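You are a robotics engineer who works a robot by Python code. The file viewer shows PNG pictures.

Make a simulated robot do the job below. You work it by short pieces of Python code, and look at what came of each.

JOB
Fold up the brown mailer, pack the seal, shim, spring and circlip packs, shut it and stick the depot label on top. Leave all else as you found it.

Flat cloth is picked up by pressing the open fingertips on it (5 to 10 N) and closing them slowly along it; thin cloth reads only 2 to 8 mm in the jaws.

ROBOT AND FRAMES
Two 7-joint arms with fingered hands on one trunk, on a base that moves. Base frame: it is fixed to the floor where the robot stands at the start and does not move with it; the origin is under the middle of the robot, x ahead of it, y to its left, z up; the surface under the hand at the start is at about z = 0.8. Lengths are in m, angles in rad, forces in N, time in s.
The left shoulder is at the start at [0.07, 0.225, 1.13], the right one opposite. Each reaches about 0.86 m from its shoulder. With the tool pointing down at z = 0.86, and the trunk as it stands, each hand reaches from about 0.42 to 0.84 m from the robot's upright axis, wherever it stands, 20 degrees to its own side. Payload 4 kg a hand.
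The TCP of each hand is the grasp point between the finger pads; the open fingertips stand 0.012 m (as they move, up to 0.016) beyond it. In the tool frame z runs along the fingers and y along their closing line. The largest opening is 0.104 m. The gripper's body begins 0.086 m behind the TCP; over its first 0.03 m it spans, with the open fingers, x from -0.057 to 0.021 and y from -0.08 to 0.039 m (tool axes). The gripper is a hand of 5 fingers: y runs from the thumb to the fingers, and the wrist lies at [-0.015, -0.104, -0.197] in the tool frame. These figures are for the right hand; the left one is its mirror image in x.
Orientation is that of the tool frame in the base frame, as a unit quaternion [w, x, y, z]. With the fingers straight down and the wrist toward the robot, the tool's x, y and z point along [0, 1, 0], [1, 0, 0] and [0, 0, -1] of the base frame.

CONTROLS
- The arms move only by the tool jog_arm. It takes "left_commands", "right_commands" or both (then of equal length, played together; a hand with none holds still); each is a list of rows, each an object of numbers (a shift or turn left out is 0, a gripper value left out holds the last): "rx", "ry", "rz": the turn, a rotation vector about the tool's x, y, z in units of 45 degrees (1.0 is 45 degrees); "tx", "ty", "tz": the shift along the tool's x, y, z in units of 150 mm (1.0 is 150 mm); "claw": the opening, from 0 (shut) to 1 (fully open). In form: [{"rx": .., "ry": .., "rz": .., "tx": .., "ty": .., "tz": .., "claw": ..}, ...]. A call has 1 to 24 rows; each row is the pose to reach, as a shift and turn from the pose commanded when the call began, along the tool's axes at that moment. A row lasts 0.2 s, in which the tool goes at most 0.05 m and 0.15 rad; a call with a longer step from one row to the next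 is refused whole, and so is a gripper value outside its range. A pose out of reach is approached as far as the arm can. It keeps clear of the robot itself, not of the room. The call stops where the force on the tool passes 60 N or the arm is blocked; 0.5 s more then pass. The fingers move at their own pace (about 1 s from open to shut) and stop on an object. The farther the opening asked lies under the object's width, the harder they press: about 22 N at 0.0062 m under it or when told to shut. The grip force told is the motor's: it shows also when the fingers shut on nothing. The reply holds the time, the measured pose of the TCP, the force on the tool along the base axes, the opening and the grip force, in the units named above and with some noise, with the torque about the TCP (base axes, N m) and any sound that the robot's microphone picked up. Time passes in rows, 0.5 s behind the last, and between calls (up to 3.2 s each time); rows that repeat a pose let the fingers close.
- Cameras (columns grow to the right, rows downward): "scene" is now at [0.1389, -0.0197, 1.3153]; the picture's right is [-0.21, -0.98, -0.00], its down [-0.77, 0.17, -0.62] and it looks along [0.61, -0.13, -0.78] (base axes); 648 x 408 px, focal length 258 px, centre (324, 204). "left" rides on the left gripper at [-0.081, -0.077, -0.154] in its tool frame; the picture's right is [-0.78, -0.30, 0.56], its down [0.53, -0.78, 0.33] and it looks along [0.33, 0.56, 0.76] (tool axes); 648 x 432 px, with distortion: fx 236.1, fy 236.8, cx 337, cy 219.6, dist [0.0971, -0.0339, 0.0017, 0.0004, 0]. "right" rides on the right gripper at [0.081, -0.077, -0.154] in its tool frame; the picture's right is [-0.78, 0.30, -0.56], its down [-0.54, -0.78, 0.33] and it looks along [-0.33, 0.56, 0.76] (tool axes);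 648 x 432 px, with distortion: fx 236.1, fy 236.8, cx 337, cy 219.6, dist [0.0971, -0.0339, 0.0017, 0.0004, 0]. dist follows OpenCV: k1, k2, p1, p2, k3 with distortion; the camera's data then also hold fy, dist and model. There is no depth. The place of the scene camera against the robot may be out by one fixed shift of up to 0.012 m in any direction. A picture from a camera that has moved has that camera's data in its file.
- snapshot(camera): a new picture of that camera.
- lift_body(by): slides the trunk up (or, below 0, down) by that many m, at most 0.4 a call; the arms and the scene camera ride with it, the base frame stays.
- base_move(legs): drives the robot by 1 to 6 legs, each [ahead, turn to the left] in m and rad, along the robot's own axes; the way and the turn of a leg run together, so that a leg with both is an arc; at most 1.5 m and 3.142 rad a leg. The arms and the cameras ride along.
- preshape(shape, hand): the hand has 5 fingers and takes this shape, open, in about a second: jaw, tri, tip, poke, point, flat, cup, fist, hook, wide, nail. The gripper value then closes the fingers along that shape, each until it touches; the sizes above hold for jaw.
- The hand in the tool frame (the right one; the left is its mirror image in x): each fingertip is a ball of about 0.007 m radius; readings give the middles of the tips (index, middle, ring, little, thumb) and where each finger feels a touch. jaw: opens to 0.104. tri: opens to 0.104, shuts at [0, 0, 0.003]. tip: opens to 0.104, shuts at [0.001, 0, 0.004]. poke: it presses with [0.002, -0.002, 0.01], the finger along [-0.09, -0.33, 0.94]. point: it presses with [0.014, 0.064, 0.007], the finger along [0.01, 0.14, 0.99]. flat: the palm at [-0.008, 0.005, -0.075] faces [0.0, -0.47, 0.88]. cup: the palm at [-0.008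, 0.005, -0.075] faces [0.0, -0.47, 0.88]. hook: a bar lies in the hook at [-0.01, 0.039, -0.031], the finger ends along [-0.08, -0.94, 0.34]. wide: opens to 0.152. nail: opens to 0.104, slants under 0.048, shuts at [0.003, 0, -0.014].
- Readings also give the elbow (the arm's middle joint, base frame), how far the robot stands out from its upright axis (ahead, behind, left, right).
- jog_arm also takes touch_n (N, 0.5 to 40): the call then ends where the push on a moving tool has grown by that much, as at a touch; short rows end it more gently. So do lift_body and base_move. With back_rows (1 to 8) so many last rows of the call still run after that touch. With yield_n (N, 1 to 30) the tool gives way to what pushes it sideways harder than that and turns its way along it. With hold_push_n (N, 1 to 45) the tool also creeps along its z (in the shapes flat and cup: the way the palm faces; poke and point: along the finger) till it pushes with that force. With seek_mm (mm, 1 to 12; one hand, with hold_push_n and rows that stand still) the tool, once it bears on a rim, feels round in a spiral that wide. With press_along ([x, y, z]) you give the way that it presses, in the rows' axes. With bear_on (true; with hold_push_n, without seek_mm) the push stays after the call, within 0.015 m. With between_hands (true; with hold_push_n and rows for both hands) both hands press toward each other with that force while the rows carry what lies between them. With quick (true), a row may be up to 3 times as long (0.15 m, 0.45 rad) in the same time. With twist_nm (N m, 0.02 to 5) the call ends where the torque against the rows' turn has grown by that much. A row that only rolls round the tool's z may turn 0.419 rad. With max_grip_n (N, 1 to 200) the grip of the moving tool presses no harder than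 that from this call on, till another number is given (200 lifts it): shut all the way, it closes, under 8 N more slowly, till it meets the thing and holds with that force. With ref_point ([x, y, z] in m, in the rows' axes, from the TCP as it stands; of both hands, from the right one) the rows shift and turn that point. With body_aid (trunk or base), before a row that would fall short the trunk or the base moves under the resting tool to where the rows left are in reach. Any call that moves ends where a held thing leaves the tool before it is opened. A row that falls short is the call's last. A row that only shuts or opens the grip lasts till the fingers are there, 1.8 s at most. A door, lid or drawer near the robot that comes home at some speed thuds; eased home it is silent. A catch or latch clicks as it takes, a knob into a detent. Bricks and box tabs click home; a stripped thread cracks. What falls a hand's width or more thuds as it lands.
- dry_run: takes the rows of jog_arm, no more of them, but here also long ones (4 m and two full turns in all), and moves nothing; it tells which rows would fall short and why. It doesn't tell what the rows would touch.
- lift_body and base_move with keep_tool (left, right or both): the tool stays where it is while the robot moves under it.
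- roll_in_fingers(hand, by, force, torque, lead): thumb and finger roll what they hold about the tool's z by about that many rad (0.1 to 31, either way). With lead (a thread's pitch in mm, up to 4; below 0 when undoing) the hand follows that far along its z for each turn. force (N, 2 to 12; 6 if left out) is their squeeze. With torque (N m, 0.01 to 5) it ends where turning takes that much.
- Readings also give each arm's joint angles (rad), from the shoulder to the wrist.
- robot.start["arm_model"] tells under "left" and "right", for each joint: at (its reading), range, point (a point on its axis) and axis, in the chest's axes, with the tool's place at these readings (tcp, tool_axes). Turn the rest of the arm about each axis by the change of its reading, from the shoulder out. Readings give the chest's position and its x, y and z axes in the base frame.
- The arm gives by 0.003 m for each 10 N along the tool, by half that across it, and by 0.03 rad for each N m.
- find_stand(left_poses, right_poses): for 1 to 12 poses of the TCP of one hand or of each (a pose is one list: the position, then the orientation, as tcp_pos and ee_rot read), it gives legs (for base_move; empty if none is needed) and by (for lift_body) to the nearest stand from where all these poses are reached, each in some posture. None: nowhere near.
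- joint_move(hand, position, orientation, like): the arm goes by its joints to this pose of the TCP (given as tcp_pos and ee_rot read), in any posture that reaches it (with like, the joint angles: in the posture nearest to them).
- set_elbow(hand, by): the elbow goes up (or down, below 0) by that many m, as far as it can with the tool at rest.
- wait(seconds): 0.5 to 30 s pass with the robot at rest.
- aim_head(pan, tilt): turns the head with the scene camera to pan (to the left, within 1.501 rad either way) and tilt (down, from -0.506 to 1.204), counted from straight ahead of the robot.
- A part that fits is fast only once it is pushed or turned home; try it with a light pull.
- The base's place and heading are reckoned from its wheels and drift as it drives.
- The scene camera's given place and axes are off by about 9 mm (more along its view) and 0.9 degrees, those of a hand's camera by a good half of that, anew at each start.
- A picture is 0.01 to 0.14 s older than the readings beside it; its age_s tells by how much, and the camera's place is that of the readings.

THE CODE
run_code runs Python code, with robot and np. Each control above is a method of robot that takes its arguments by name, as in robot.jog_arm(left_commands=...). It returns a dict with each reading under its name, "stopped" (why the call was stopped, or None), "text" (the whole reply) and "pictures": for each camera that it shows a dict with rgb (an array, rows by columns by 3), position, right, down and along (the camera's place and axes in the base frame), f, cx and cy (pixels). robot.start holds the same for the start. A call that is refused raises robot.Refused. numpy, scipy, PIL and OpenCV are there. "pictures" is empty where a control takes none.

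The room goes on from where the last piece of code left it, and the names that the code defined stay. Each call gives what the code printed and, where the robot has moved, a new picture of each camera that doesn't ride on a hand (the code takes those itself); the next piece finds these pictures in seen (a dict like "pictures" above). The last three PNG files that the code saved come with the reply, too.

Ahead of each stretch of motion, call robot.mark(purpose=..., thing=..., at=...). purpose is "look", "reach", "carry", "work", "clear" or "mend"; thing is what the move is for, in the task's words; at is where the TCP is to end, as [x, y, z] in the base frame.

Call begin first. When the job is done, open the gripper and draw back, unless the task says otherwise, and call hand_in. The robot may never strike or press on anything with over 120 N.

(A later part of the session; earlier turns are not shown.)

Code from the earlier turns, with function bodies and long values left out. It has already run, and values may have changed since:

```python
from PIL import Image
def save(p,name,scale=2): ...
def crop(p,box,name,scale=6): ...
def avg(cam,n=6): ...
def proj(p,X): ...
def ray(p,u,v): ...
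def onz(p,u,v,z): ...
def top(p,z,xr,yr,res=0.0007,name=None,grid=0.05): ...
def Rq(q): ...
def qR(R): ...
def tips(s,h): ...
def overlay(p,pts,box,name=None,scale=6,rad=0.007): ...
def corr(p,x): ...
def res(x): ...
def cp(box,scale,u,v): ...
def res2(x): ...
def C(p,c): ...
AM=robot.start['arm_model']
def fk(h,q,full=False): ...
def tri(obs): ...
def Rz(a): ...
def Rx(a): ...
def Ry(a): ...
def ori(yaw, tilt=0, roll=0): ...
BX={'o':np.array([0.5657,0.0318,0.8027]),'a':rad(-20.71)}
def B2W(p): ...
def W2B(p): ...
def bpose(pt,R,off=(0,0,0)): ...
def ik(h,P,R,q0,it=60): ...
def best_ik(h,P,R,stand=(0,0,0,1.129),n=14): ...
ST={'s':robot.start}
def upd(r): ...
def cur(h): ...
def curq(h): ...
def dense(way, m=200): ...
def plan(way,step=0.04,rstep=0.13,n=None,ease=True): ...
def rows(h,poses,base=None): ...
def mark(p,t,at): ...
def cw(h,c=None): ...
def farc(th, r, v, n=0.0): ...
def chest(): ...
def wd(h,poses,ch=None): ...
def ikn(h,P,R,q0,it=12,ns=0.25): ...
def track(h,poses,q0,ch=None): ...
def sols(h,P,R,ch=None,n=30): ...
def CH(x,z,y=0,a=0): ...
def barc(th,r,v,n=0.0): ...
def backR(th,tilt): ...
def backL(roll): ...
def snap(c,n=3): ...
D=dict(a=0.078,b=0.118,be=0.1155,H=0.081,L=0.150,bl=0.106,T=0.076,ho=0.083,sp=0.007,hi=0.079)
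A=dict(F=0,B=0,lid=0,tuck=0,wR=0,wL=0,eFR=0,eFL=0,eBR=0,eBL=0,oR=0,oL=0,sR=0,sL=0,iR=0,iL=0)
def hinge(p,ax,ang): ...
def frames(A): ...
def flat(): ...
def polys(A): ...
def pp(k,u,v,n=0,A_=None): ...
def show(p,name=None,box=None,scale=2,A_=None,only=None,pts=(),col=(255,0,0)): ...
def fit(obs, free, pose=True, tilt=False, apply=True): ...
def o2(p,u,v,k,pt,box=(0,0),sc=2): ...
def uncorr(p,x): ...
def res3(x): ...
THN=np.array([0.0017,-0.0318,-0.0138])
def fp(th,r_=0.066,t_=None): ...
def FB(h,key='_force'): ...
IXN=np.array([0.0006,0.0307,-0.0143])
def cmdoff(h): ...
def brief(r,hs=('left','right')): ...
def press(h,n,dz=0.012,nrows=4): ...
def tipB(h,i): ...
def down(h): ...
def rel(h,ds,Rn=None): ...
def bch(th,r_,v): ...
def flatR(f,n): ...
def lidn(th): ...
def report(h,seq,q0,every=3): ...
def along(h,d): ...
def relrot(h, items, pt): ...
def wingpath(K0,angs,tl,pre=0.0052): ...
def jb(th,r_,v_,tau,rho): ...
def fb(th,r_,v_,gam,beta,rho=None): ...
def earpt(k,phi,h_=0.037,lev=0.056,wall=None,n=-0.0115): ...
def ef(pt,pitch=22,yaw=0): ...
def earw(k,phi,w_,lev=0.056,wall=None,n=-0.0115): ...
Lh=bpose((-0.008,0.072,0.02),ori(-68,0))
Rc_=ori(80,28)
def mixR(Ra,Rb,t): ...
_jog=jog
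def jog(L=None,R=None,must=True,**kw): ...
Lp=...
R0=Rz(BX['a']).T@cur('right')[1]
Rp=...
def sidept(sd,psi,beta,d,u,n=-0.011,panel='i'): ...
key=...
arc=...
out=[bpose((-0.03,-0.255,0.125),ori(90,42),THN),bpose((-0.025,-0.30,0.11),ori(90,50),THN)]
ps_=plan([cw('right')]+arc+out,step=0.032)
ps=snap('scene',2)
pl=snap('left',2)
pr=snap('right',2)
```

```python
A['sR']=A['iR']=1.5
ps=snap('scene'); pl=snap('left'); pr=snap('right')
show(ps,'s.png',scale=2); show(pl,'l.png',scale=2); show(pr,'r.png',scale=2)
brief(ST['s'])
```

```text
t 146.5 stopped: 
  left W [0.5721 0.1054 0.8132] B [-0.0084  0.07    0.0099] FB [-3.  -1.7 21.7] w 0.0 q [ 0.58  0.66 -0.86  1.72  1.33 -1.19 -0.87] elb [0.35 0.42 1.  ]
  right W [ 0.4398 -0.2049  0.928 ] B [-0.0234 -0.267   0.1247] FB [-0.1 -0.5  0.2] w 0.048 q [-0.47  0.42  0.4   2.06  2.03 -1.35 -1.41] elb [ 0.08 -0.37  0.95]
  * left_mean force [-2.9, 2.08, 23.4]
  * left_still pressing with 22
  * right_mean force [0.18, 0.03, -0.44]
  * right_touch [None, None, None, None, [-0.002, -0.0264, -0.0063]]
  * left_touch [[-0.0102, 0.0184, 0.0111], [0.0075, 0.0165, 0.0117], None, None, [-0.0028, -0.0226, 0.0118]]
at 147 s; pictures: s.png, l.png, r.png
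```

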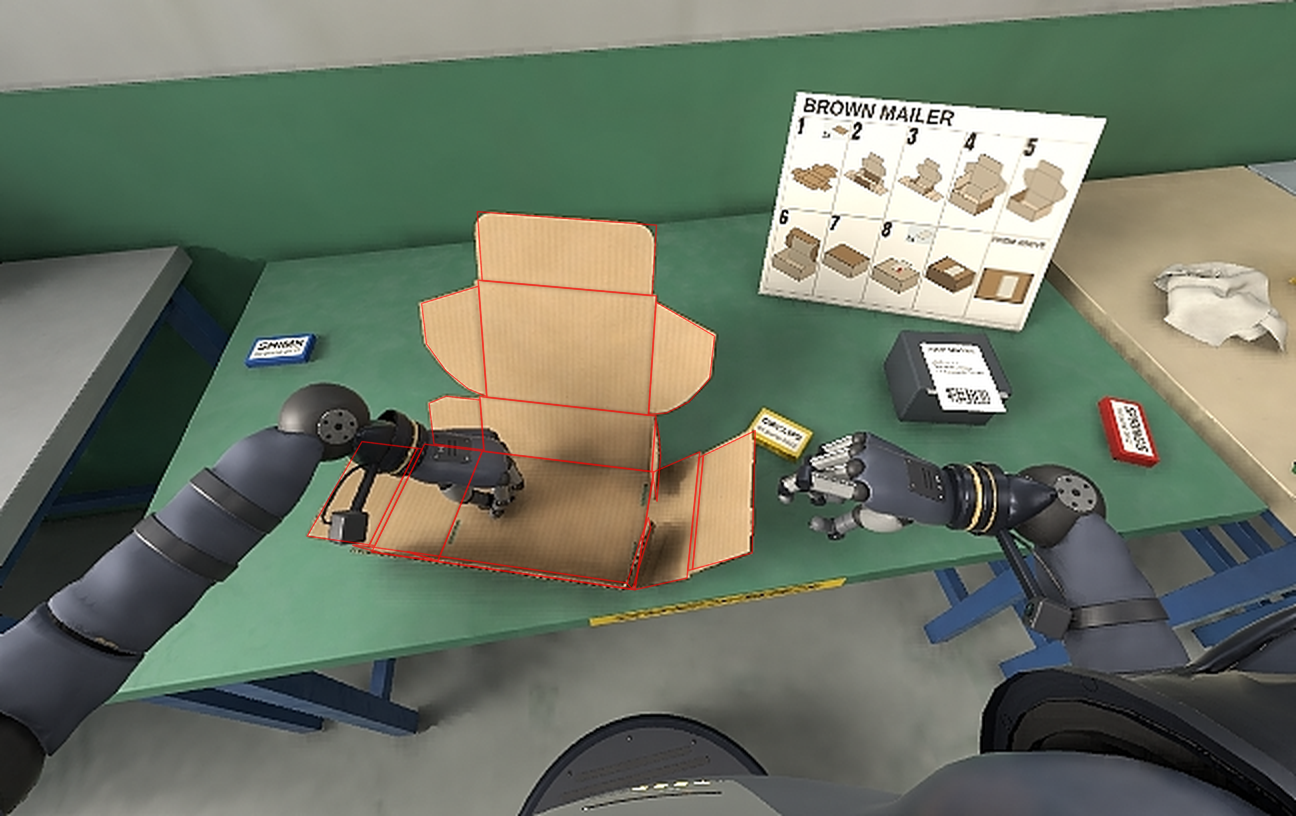

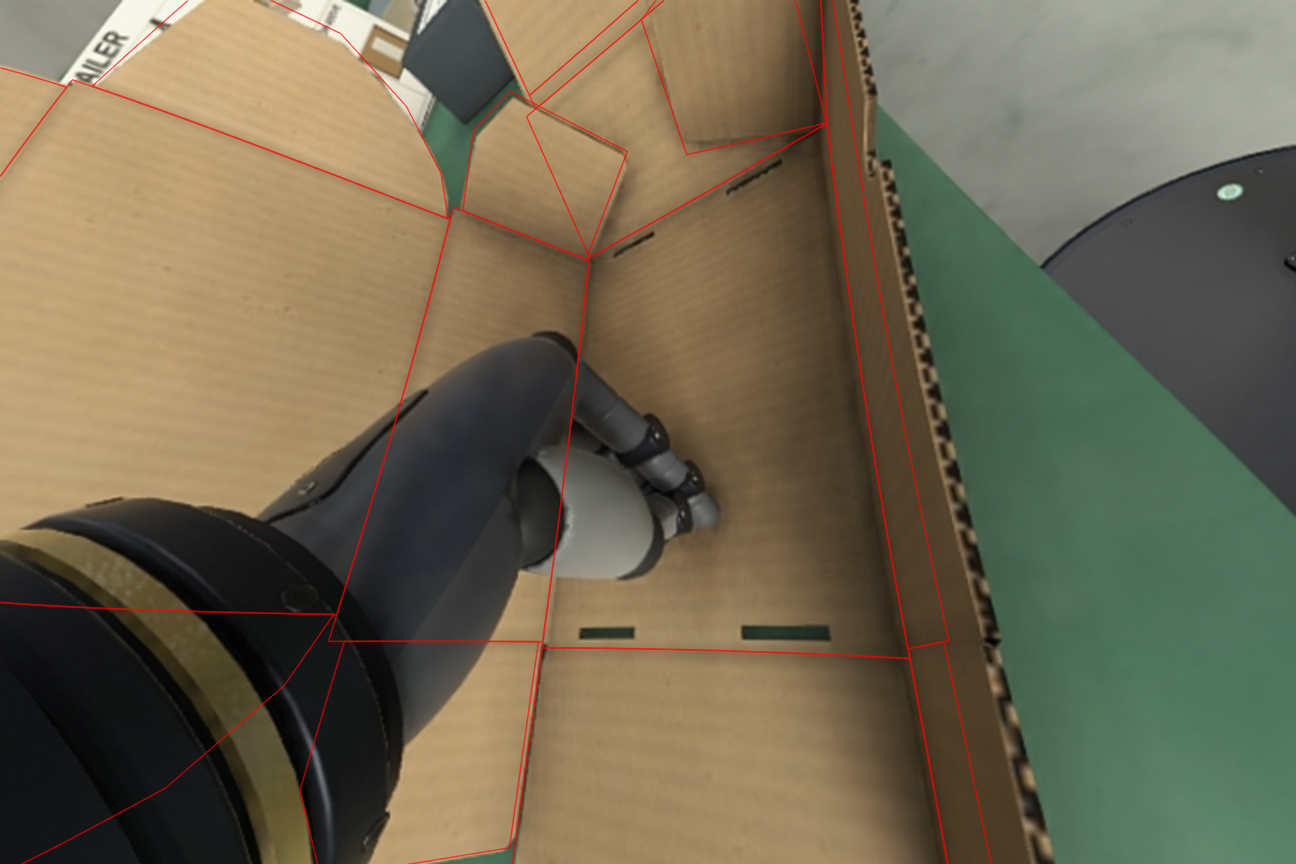

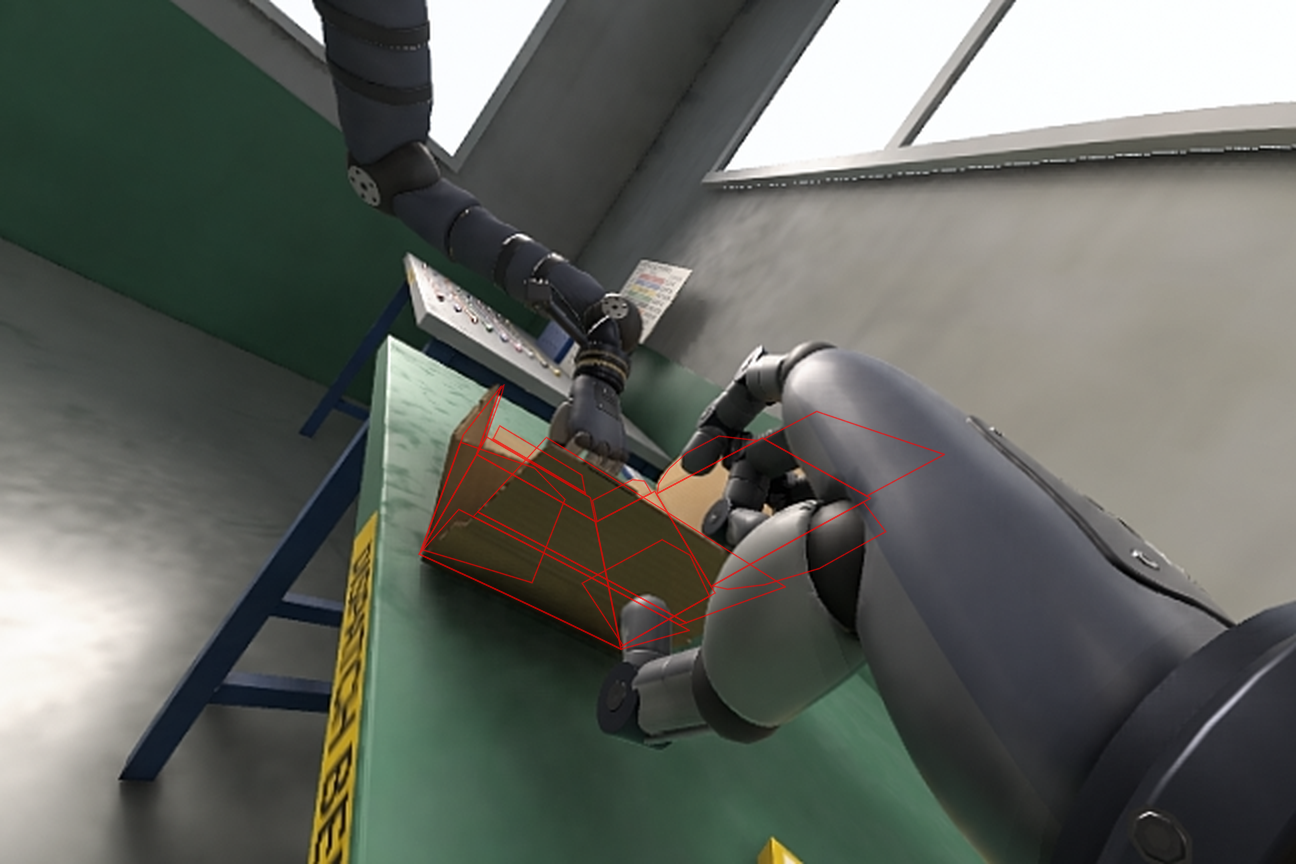

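```python
print(flat()['F'],flat()['eFR'],flat()['wL'],flat()['iR'],flat()['tuck'])
x=fit([o2(pl,985,642,'F',(-0.159,0.1155))],['F'],pose=False)
def jt(claw,i='m'):  # jaw tip offsets right hand
    s=0.0075+0.052*claw
    return np.array([-0.0107,s,0.004]) if i=='m' else np.array([0,-s,0.0025])
U0=-0.02
def rollpose(psi,beta,d,tilt,claw,n=-0.011,sd='R'):
    pt=sidept(sd,psi,beta,d,U0+0.0107,n)
    P,R=bpose(pt,ori(90,tilt),jt(claw)); return (P,R,claw)
pre=rollpose(47,3,0.088,48,1.0,n=-0.026)
K=[(47,3,0.068,48,1),(65,5,0.066,55,1),(82,10,0.066,58,1),(88,25,0.066,55,1),(89,50,0.066,47,1),(89,68,0.066,41,1)]
W=[rollpose(*k) for k in K]
for w in [pre]+W: print(W2B(w[0]), 'mid',W2B(w[0]+w[1]@jt(w[2])),'th',W2B(w[0]+w[1]@jt(w[2],'t')))
s1=plan([cw('right',0.46),pre]); s2=plan([pre]+W,step=0.022)
print(len(s1),len(s2))
T=report('right',s1+s2,ST['s']['right_joint angles'])
print(AM['right']['range'])
```

```text
[(-0.159, -0.1155), (-0.078, -0.1155), (-0.078, 0.1155), (-0.159, 0.1155)] [(-0.08, -0.1155), (-0.154, -0.1155), (-0.154, -0.162), (-0.141, -0.187), (-0.08, -0.187)] [(0.16, 0.106), (0.168, 0.13), (0.19, 0.158), (0.224, 0.18), (0.275, 0.18), (0.302, 0.106)] [(-0.07, -0.20800000000000002), (0.07, -0.20800000000000002), (0.07, -0.28900000000000003), (-0.07, -0.28900000000000003)] [(0.309, -0.101), (0.385, -0.101), (0.385, 0.101), (0.309, 0.101)]
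shift [ 0.  0. -0.] yaw,pitch,roll [-0. -0. -0.] {'F': np.float64(72.7)} res [ 0.  -0.1]
[-0.02   -0.2985  0.0751] mid [-0.0093 -0.2557  0.1166] th [-0.02   -0.3365  0.0292]
[-0.02   -0.2742  0.0694] mid [-0.0093 -0.2314  0.111 ] th [-0.02   -0.3121  0.0235]
[-0.02   -0.2261  0.0935] mid [-0.0093 -0.1887  0.1399] th [-0.02   -0.2582  0.0433]
[-0.02   -0.1735  0.1072] mid [-0.0093 -0.1386  0.1555] th [-0.02   -0.2029  0.0554]
[-0.02   -0.1414  0.1084] mid [-0.0093 -0.104   0.1549] th [-0.02   -0.1734  0.0583]
[-0.02   -0.1175  0.1002] mid [-0.0093 -0.074   0.141 ] th [-0.02   -0.1563  0.055 ]
[-0.02   -0.1067  0.0888] mid [-0.0093 -0.0592  0.1248] th [-0.02   -0.15    0.0478]
2 11
0 [-0.49  0.44  0.4   1.99  2.05 -1.37 -1.49] err 0.000 m 0.53 [ 0.07 -0.37  0.95] 0.38
3 [-0.47  0.45  0.3   1.92  2.03 -1.31 -1.58] err 0.000 m 0.59 [ 0.07 -0.37  0.95] 0.4
6 [-0.41  0.41  0.18  1.97  2.06 -1.21 -1.56] err 0.000 m 0.54 [ 0.09 -0.36  0.94] 0.39
9 [-0.32  0.4   0.    2.01  1.96 -1.04 -1.49] err 0.000 m 0.50 [ 0.11 -0.35  0.93] 0.38
12 [-0.16  0.54 -0.27  2.1   1.57 -0.83 -1.11] err 0.000 m 0.41 [ 0.16 -0.39  0.93] 0.35
[[-1.15192, 2.96706], [-0.40143, 2.56563], [-2.56563, 2.56563], [0.03491, 2.51327], [-2.86234, 2.86234], [-2.00713, 2.00713], [-3.00197, 3.00197]]
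at 147 s; pictures: none, as the robot has not moved
```

```python
mark('reach','mailer right side wall',pre[0])
s1=plan([cw('right',0.46),pre],n=3)
jog(R=s1,quiet=True)
upd(robot.preshape(shape='jaw',hand='right'))
mark('work','mailer right side wall',W[-1][0])
s2=plan([cw('right',1.0)]+W,step=0.02)
r=jog(R=s2)
A.update(oR=89,sR=34,iR=34)
ps=snap('scene'); pl=snap('left'); pr=snap('right')
show(ps,'s.png',box=(150,90,470,320),scale=4); show(pl,'l.png',scale=2); show(pr,'r.png',scale=2)
```

```text
t 151.4 stopped: 
  right W [ 0.4987 -0.0577  0.8929] B [-0.0199 -0.1085  0.0896] FB [ 1.  -1.2  1.8] w 0.0988 q [-0.21  0.28 -0.08  2.09  1.46 -1.1  -1.14] elb [ 0.15 -0.32  0.9 ]
  * left_still pressing with 22
  * right_touch [None, [-0.0087, 0.0651, 0.0112], None, None, None]
at 151 s; pictures: scene, s.png, l.png, r.png
```

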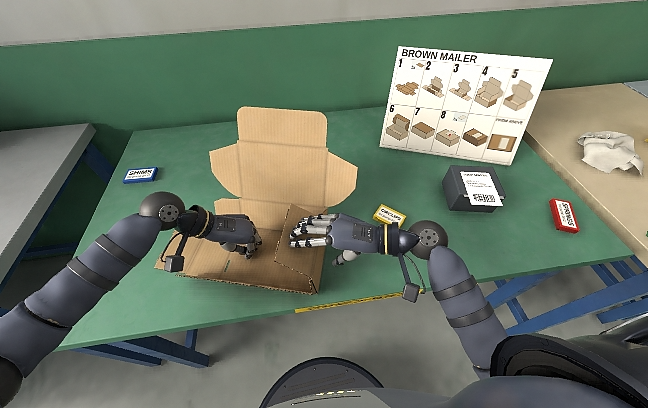

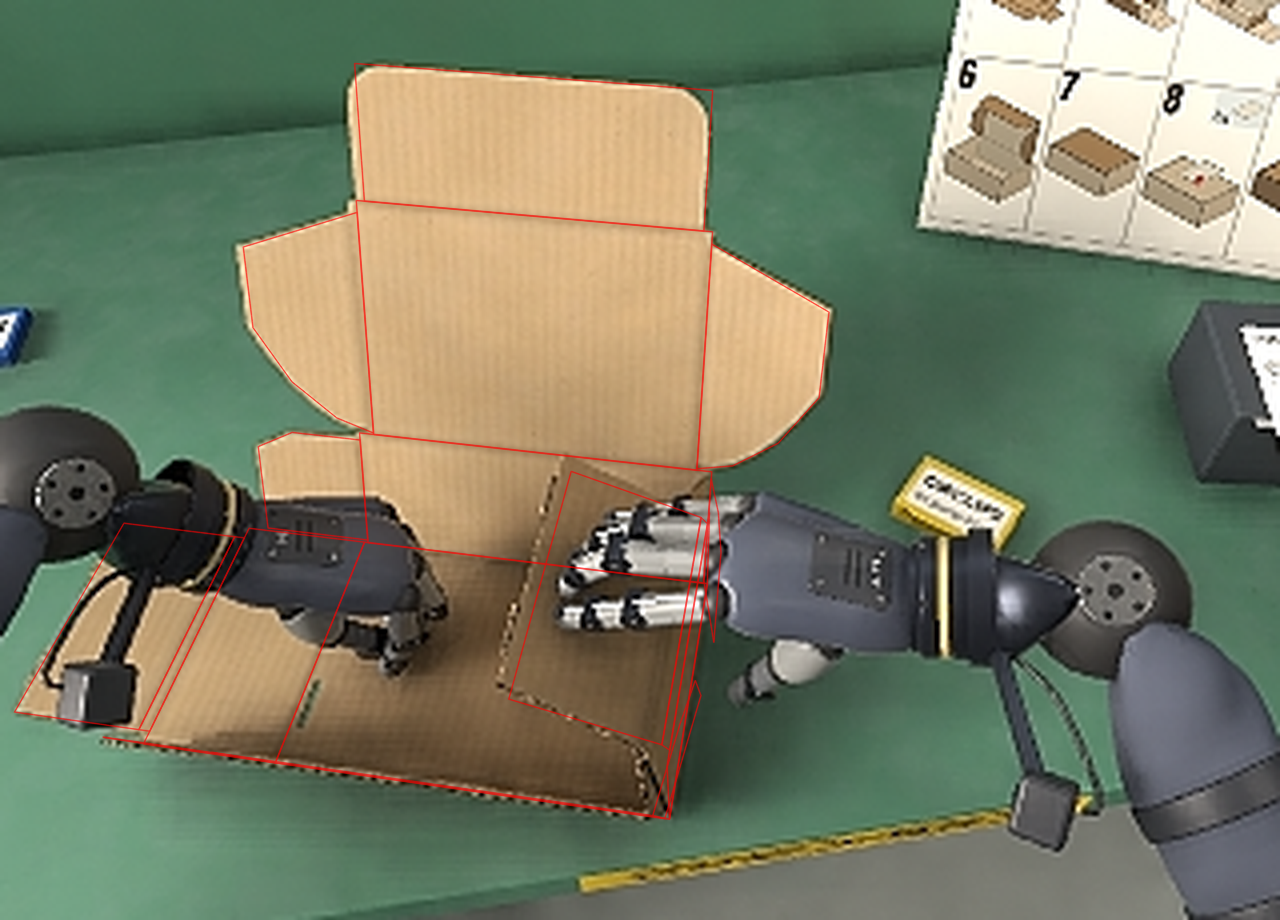

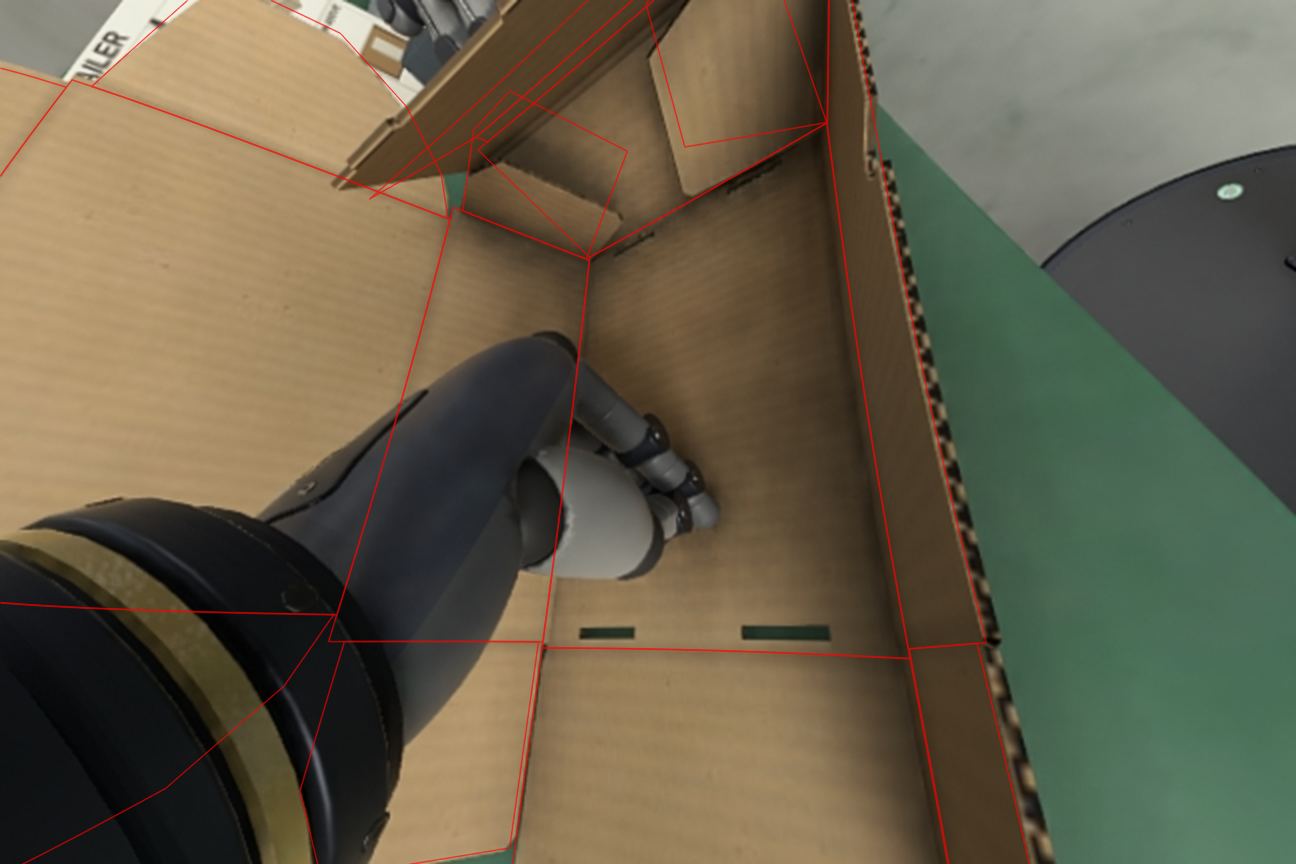

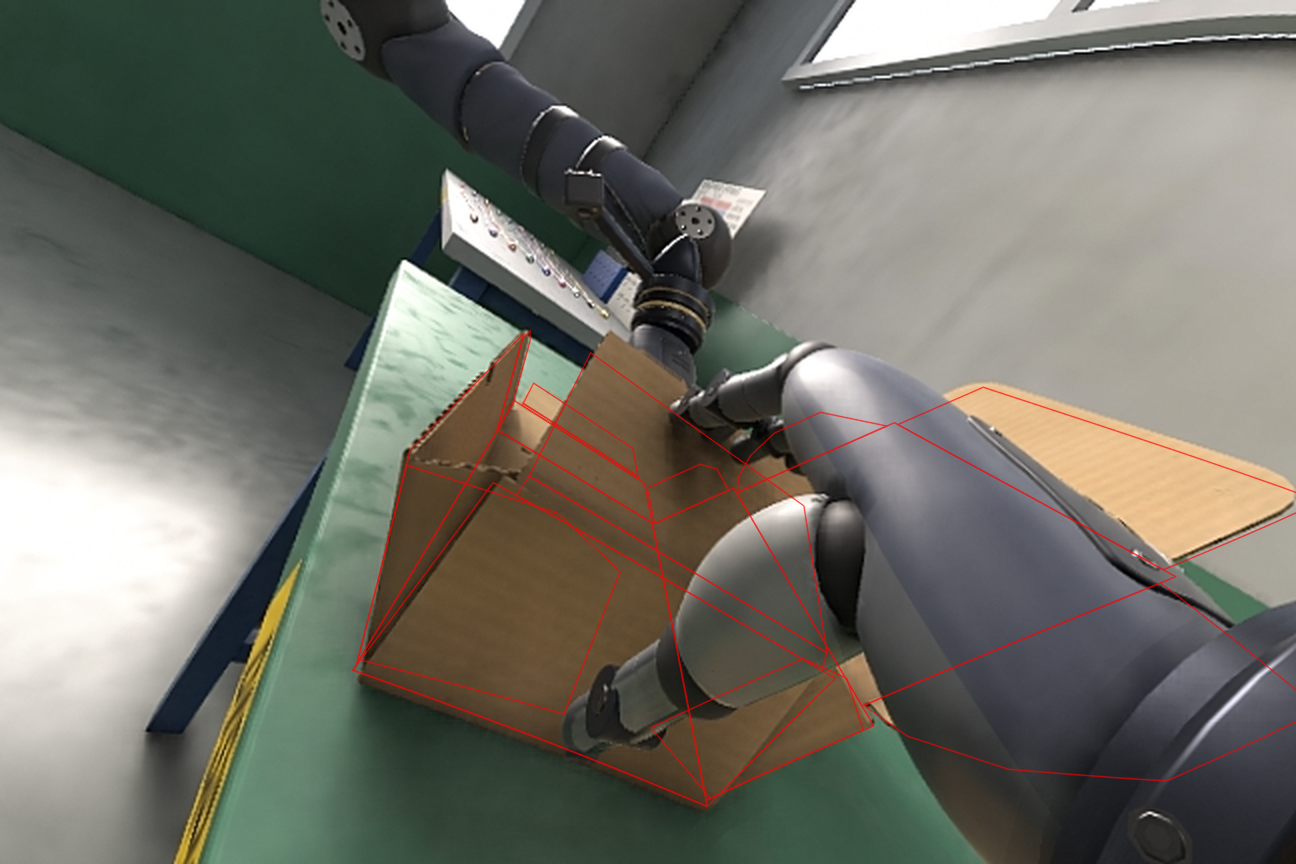

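```python
show(pl,'l.png',box=(150,0,440,150),scale=5,only=[]); show(pr,'r.png',box=(170,150,370,300),scale=6,only=[])
print(flat()['eBR'],flat()['oR'])
x=fit([o2(pl,342,186,'iR',(0.069,-0.289)),o2(pl,621,218,'eBR',(0.08,-0.187)),o2(pl,690,195,'eFR',(-0.08,-0.187)),o2(pl,650,57,'eFR',(-0.141,-0.187)),o2(pr,608,334,'iR',(-0.069,-0.289)),o2(pr,496,483,'oR',(-0.078,-0.201))],['oR','sR','iR','eBR','eFR'],pose=False)
show(pl,'l2.png',box=(150,0,440,150),scale=5)
```

```text
[(0.08, -0.1155), (0.154, -0.1155), (0.154, -0.162), (0.141, -0.187), (0.08, -0.187)] [(-0.078, -0.118), (0.078, -0.118), (0.078, -0.201), (-0.078, -0.201)]
shift [ 0. -0. -0.] yaw,pitch,roll [0. 0. 0.] {'oR': np.float64(93.7), 'sR': np.float64(51.6), 'iR': np.float64(2.8), 'eBR': np.float64(113.7), 'eFR': np.float64(110.1)} res [-0.1 -0.8 -1.  -0.1 -0.   0.   0.  -0.  -2.2  1.1  0.4 -4.9]
at 151 s; pictures: l.png, r.png, l2.png
```

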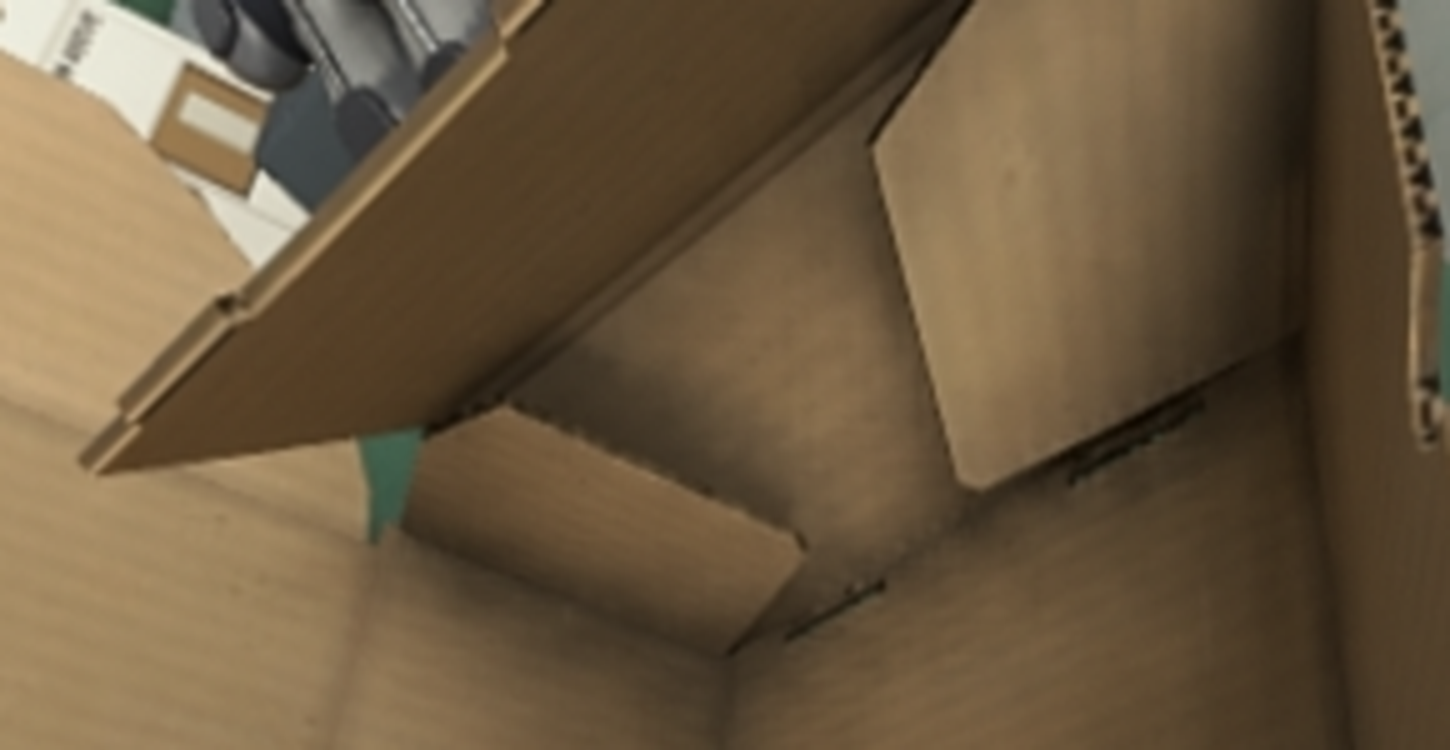

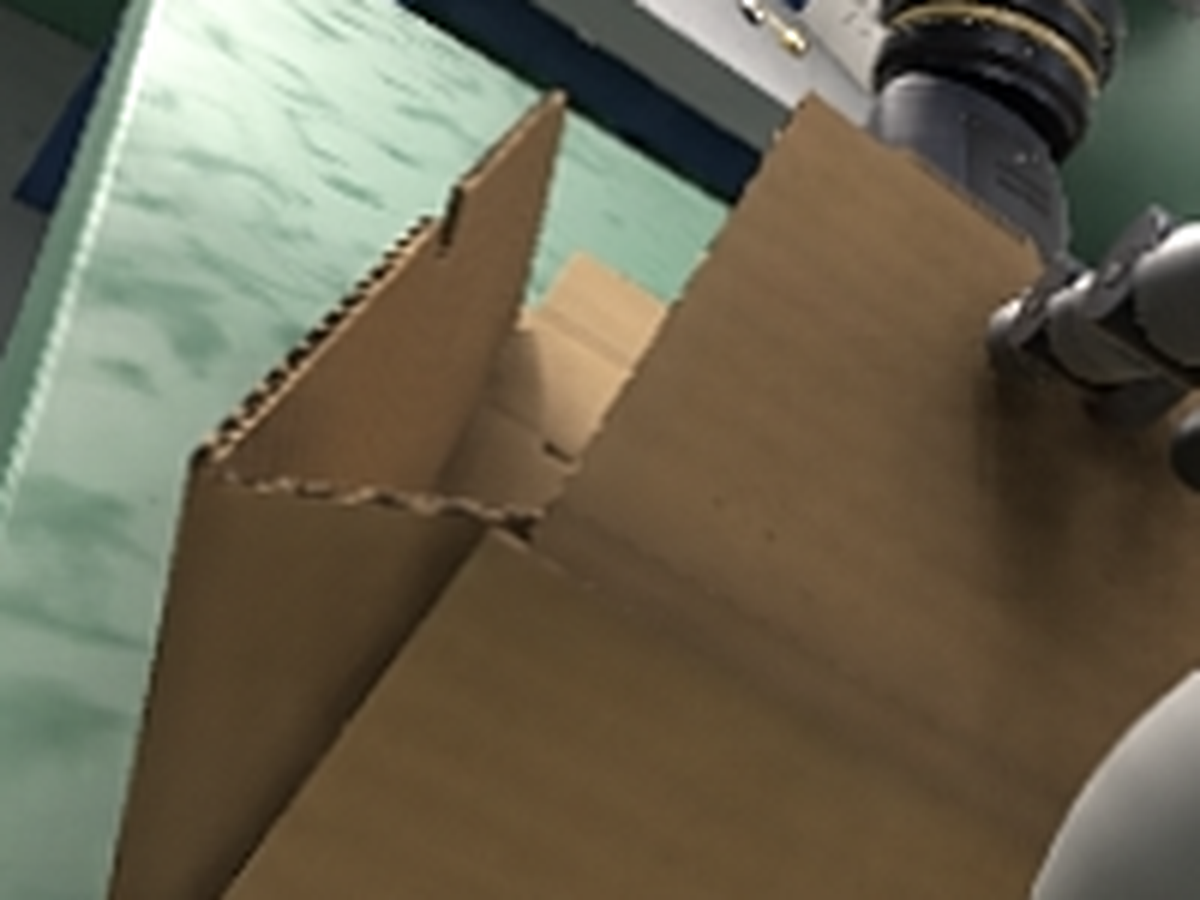

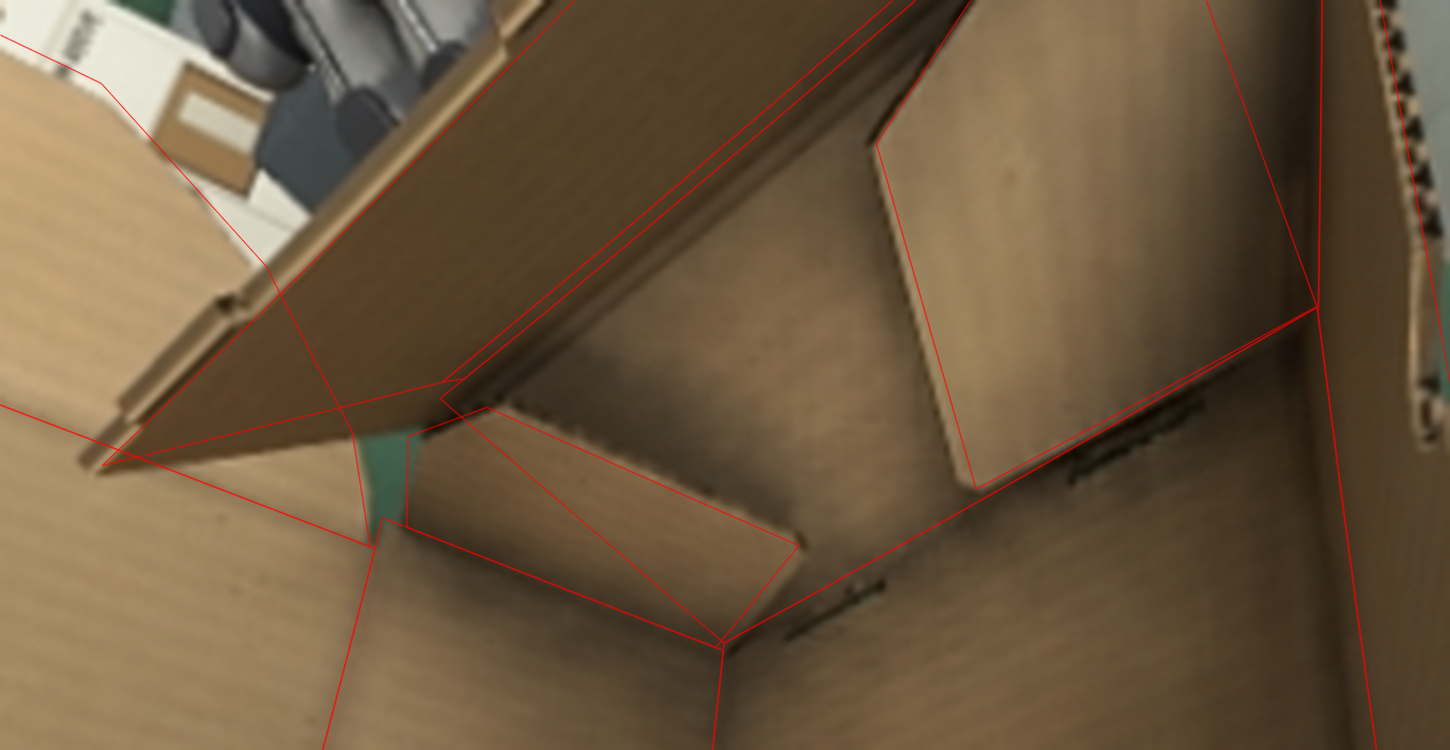

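```python
print(W2B(tips(ST['s'],'right')).round(4)); P,R=cur('right'); print((tips(ST['s'],'right')-P)@R)
def twotip(m,t,u=U0,yaw=90,hand='right'):
    # m,t: (v,w) of finger and thumb ball centres
    m=np.array(m);t=np.array(t); d=m-t; sep=np.hypot(*d); sg=1 if yaw>0 else -1
    tilt=np.degrees(np.arctan2(d[1],sg*d[0])); claw=float(np.clip((sep-0.015)/0.104,0,1))
    c=(m+t)/2
    P,R=bpose((u,c[0],c[1]),ori(yaw,tilt),(0,0,0.0035)); return (P,R,claw)
K=[((95,70,0.055),(-0.143,0.046)),((90,90,0.053),(-0.133,0.045)),((89,110,0.05),(-0.131,0.044)),((89,124,0.048),(-0.131,0.043))]
W=[twotip(sidept('R',*k,0,-0.011)[1:],t) for k,t in K]
for w,(k,t) in zip(W,K): print(sidept('R',*k,0,-0.011)[1:].round(3),t,W2B(w[0]),round(w[2],2))
s=plan([cw('right',0.95)]+W,n=10)
T=report('right',s,ST['s']['right_joint angles'])
mark('work','mailer right inner wall',W[-1][0])
r=jog(R=s+[s[-1]])
print(W2B(tips(ST['s'],'right')).round(4))
A.update(oR=89,sR=62,iR=62,eBR=92,eFR=92)
ps=snap('scene'); pl=snap('left'); pr=snap('right')
show(ps,'s.png',box=(150,90,470,320),scale=4); show(pl,'l.png',box=(130,0,460,220),scale=4); show(pr,'r.png',scale=2)
```

```text
[[-0.0256 -0.0617  0.1264]
 [-0.0093 -0.0598  0.1285]
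 [ 0.0081 -0.0641  0.1293]
 [ 0.0226 -0.0783  0.1407]
 [-0.0205 -0.152   0.0493]]
[[ 0.0055  0.0594  0.0035]
 [-0.0108  0.0622  0.0031]
 [-0.0282  0.0595 -0.0003]
 [-0.0427  0.0563 -0.0183]
 [ 0.0007 -0.0593  0.0013]]
[-0.056  0.113] (-0.143, 0.046) [-0.02   -0.1016  0.0822] 0.91
[-0.06   0.099] (-0.133, 0.045) [-0.02   -0.0986  0.0748] 0.73
[-0.063  0.081] (-0.131, 0.044) [-0.02   -0.0986  0.0657] 0.6
[-0.067  0.069] (-0.131, 0.043) [-0.02   -0.1004  0.0595] 0.52
0 [-0.2   0.33 -0.11  2.1   1.45 -1.06 -1.11] err 0.000 m 0.41 [ 0.15 -0.33  0.91] 0.35
3 [-0.14  0.42 -0.24  2.1   1.34 -0.97 -0.98] err 0.000 m 0.41 [ 0.17 -0.36  0.92] 0.35
6 [-0.07  0.5  -0.34  2.13  1.21 -0.96 -0.81] err 0.000 m 0.39 [ 0.19 -0.38  0.93] 0.35
9 [ 0.    0.56 -0.43  2.14  1.11 -0.98 -0.66] err 0.000 m 0.37 [ 0.21 -0.39  0.94] 0.34
t 154.1 stopped: 
  right W [ 0.5027 -0.0431  0.8809] B [-0.0213 -0.0934  0.0776] FB [-0.7  1.  33.6] w 0.0606 q [-0.09  0.31 -0.22  2.16  1.09 -1.18 -0.82] elb [ 0.18 -0.32  0.9 ]
  * left_still pressing with 22
  * right_touch [[0.0085, 0.0526, 0.009], [-0.0072, 0.0565, 0.0102], [-0.0322, 0.0458, 0.0075], None, None]
[[-0.0276 -0.0478  0.098 ]
 [-0.0102 -0.0441  0.1003]
 [ 0.0069 -0.0538  0.0989]
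 [ 0.0213 -0.0646  0.1053]
 [-0.0217 -0.1124  0.0658]]
at 155 s; pictures: scene, s.png, l.png, r.png
```

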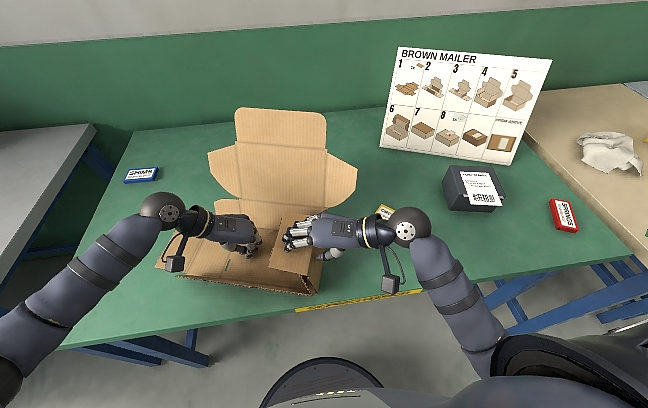

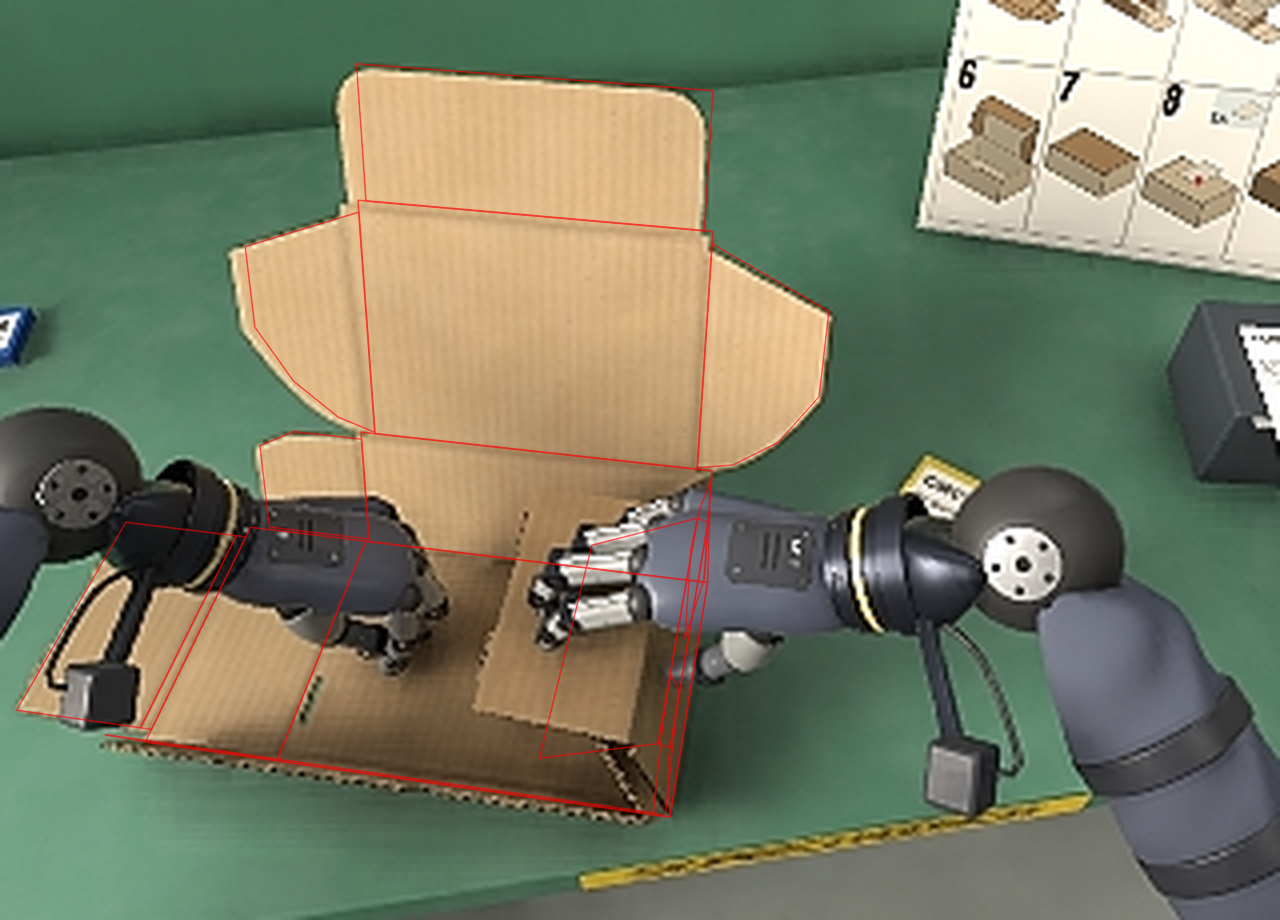

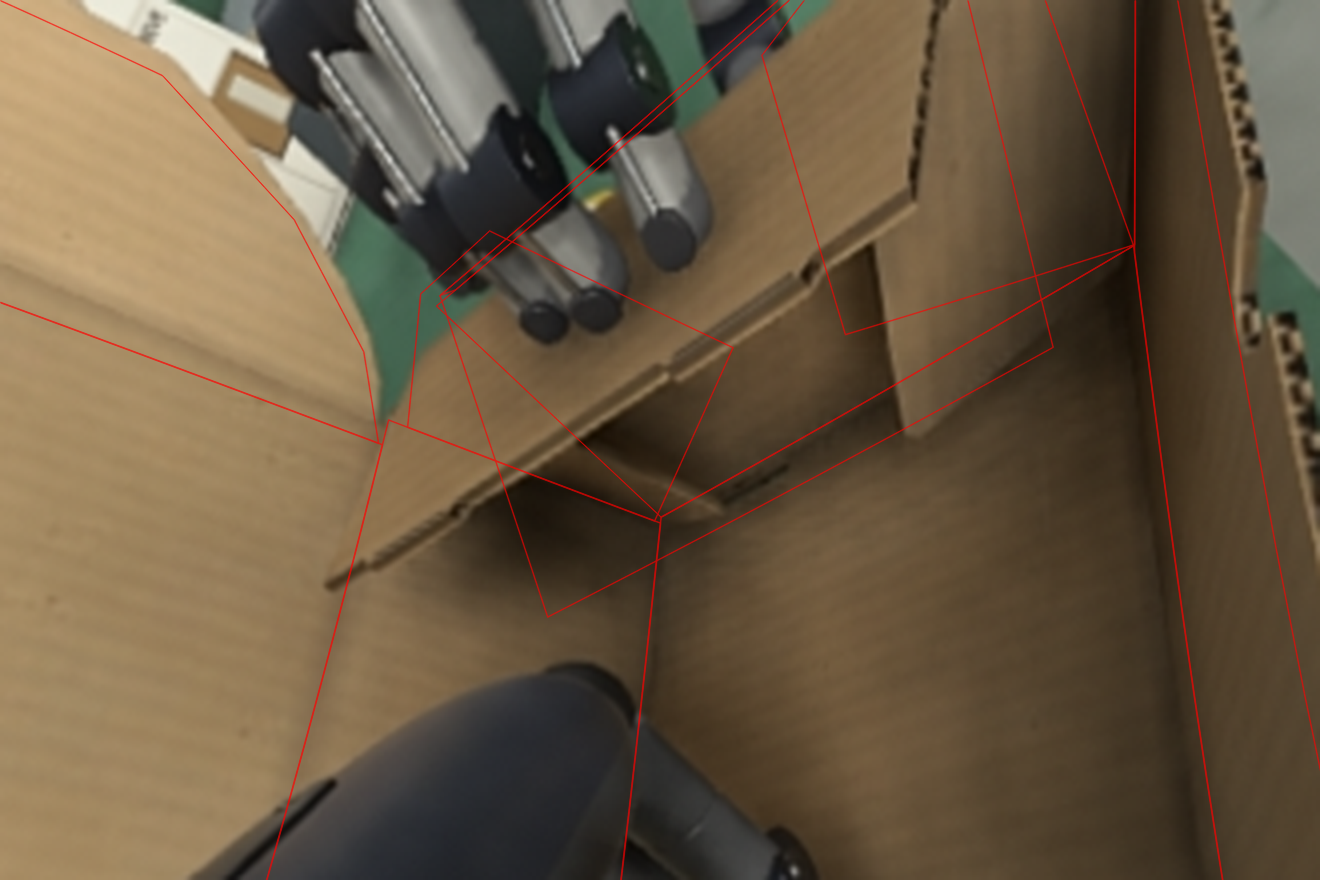

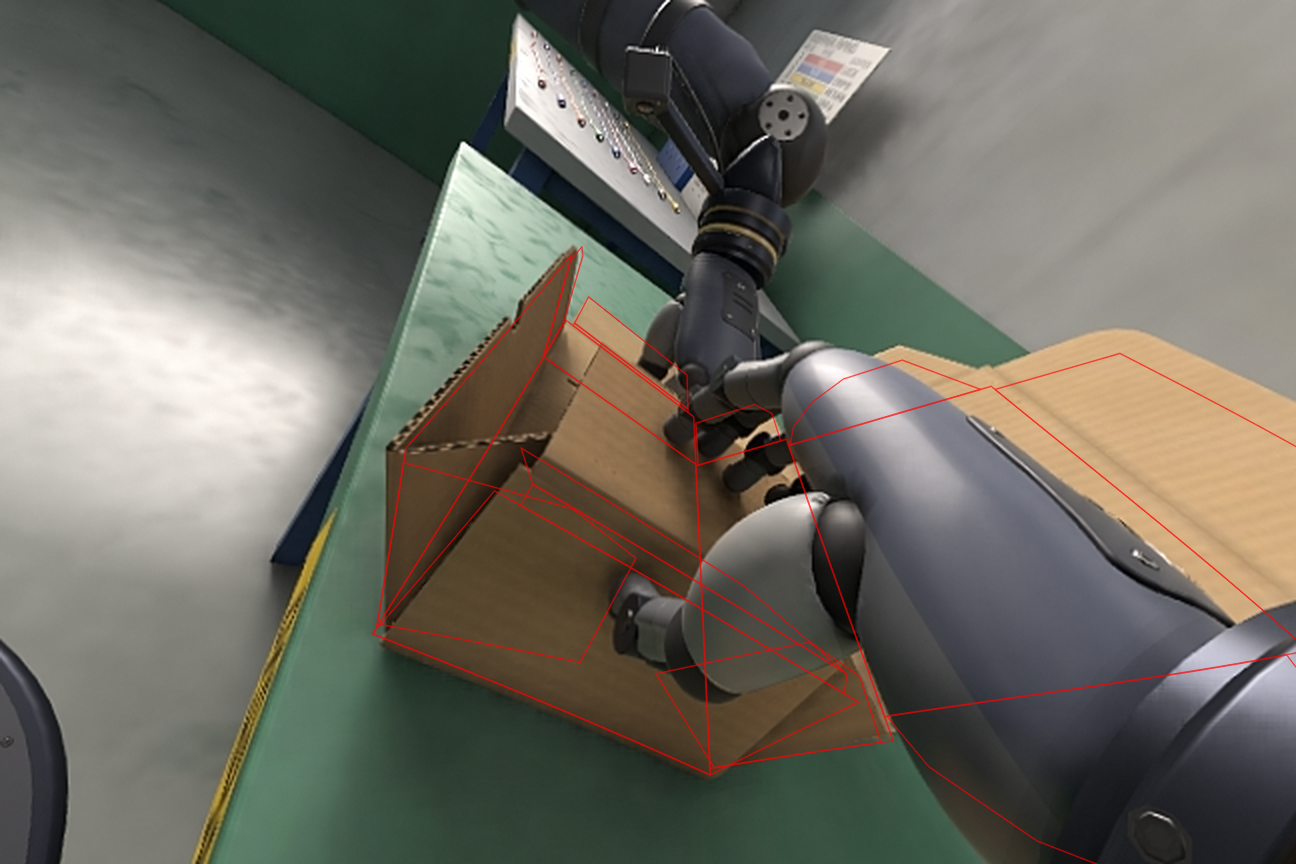

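```python
print(cmdoff('right'), ST['s']['right_force'])
def midpose(m,tilt,claw=1.0,u=U0):
    P,R=bpose((u+0.0107,m[0],m[1]),ori(90,tilt),jt(claw)); return (P,R,claw)
w1=midpose((-0.056,0.116),45)
P0,R0=cur('right')
s=plan([(P0+cmdoff('right'),R0,0.55),w1],n=6)
mark('mend','mailer right inner wall',w1[0])
r=jog(R=s,must=False)
print(W2B(tips(ST['s'],'right')).round(4), W2B(w1[0]))
A.update(oR=100,sR=30,iR=30,eBR=115,eFR=115)
ps=snap('scene'); pl=snap('left'); pr=snap('right')
show(ps,'s.png',box=(150,90,470,320),scale=4); show(pl,'l.png',box=(130,0,460,220),scale=4); show(pr,'r.png',scale=2)
```

```text
[-0.0003 -0.0041 -0.0235] [-0.3, 1.2, 33.6]
t 156.6 stopped: 
  right W [ 0.5003 -0.0505  0.8825] B [-0.021  -0.1012  0.0792] FB [0.6 0.  0.5] w 0.0974 q [-0.2   0.29 -0.11  2.07  1.44 -1.08 -1.13] elb [ 0.15 -0.32  0.9 ]
  * left_still pressing with 22
  * right_touch [None, [-0.0104, 0.057, 0.0099], None, None, None]
[[-0.0261 -0.0567  0.1127]
 [-0.0095 -0.0533  0.1146]
 [ 0.008  -0.0558  0.1172]
 [ 0.0231 -0.0705  0.1303]
 [-0.0213 -0.1461  0.0388]] [-0.02   -0.1009  0.0768]
at 157 s; pictures: scene, s.png, l.png, r.png
```

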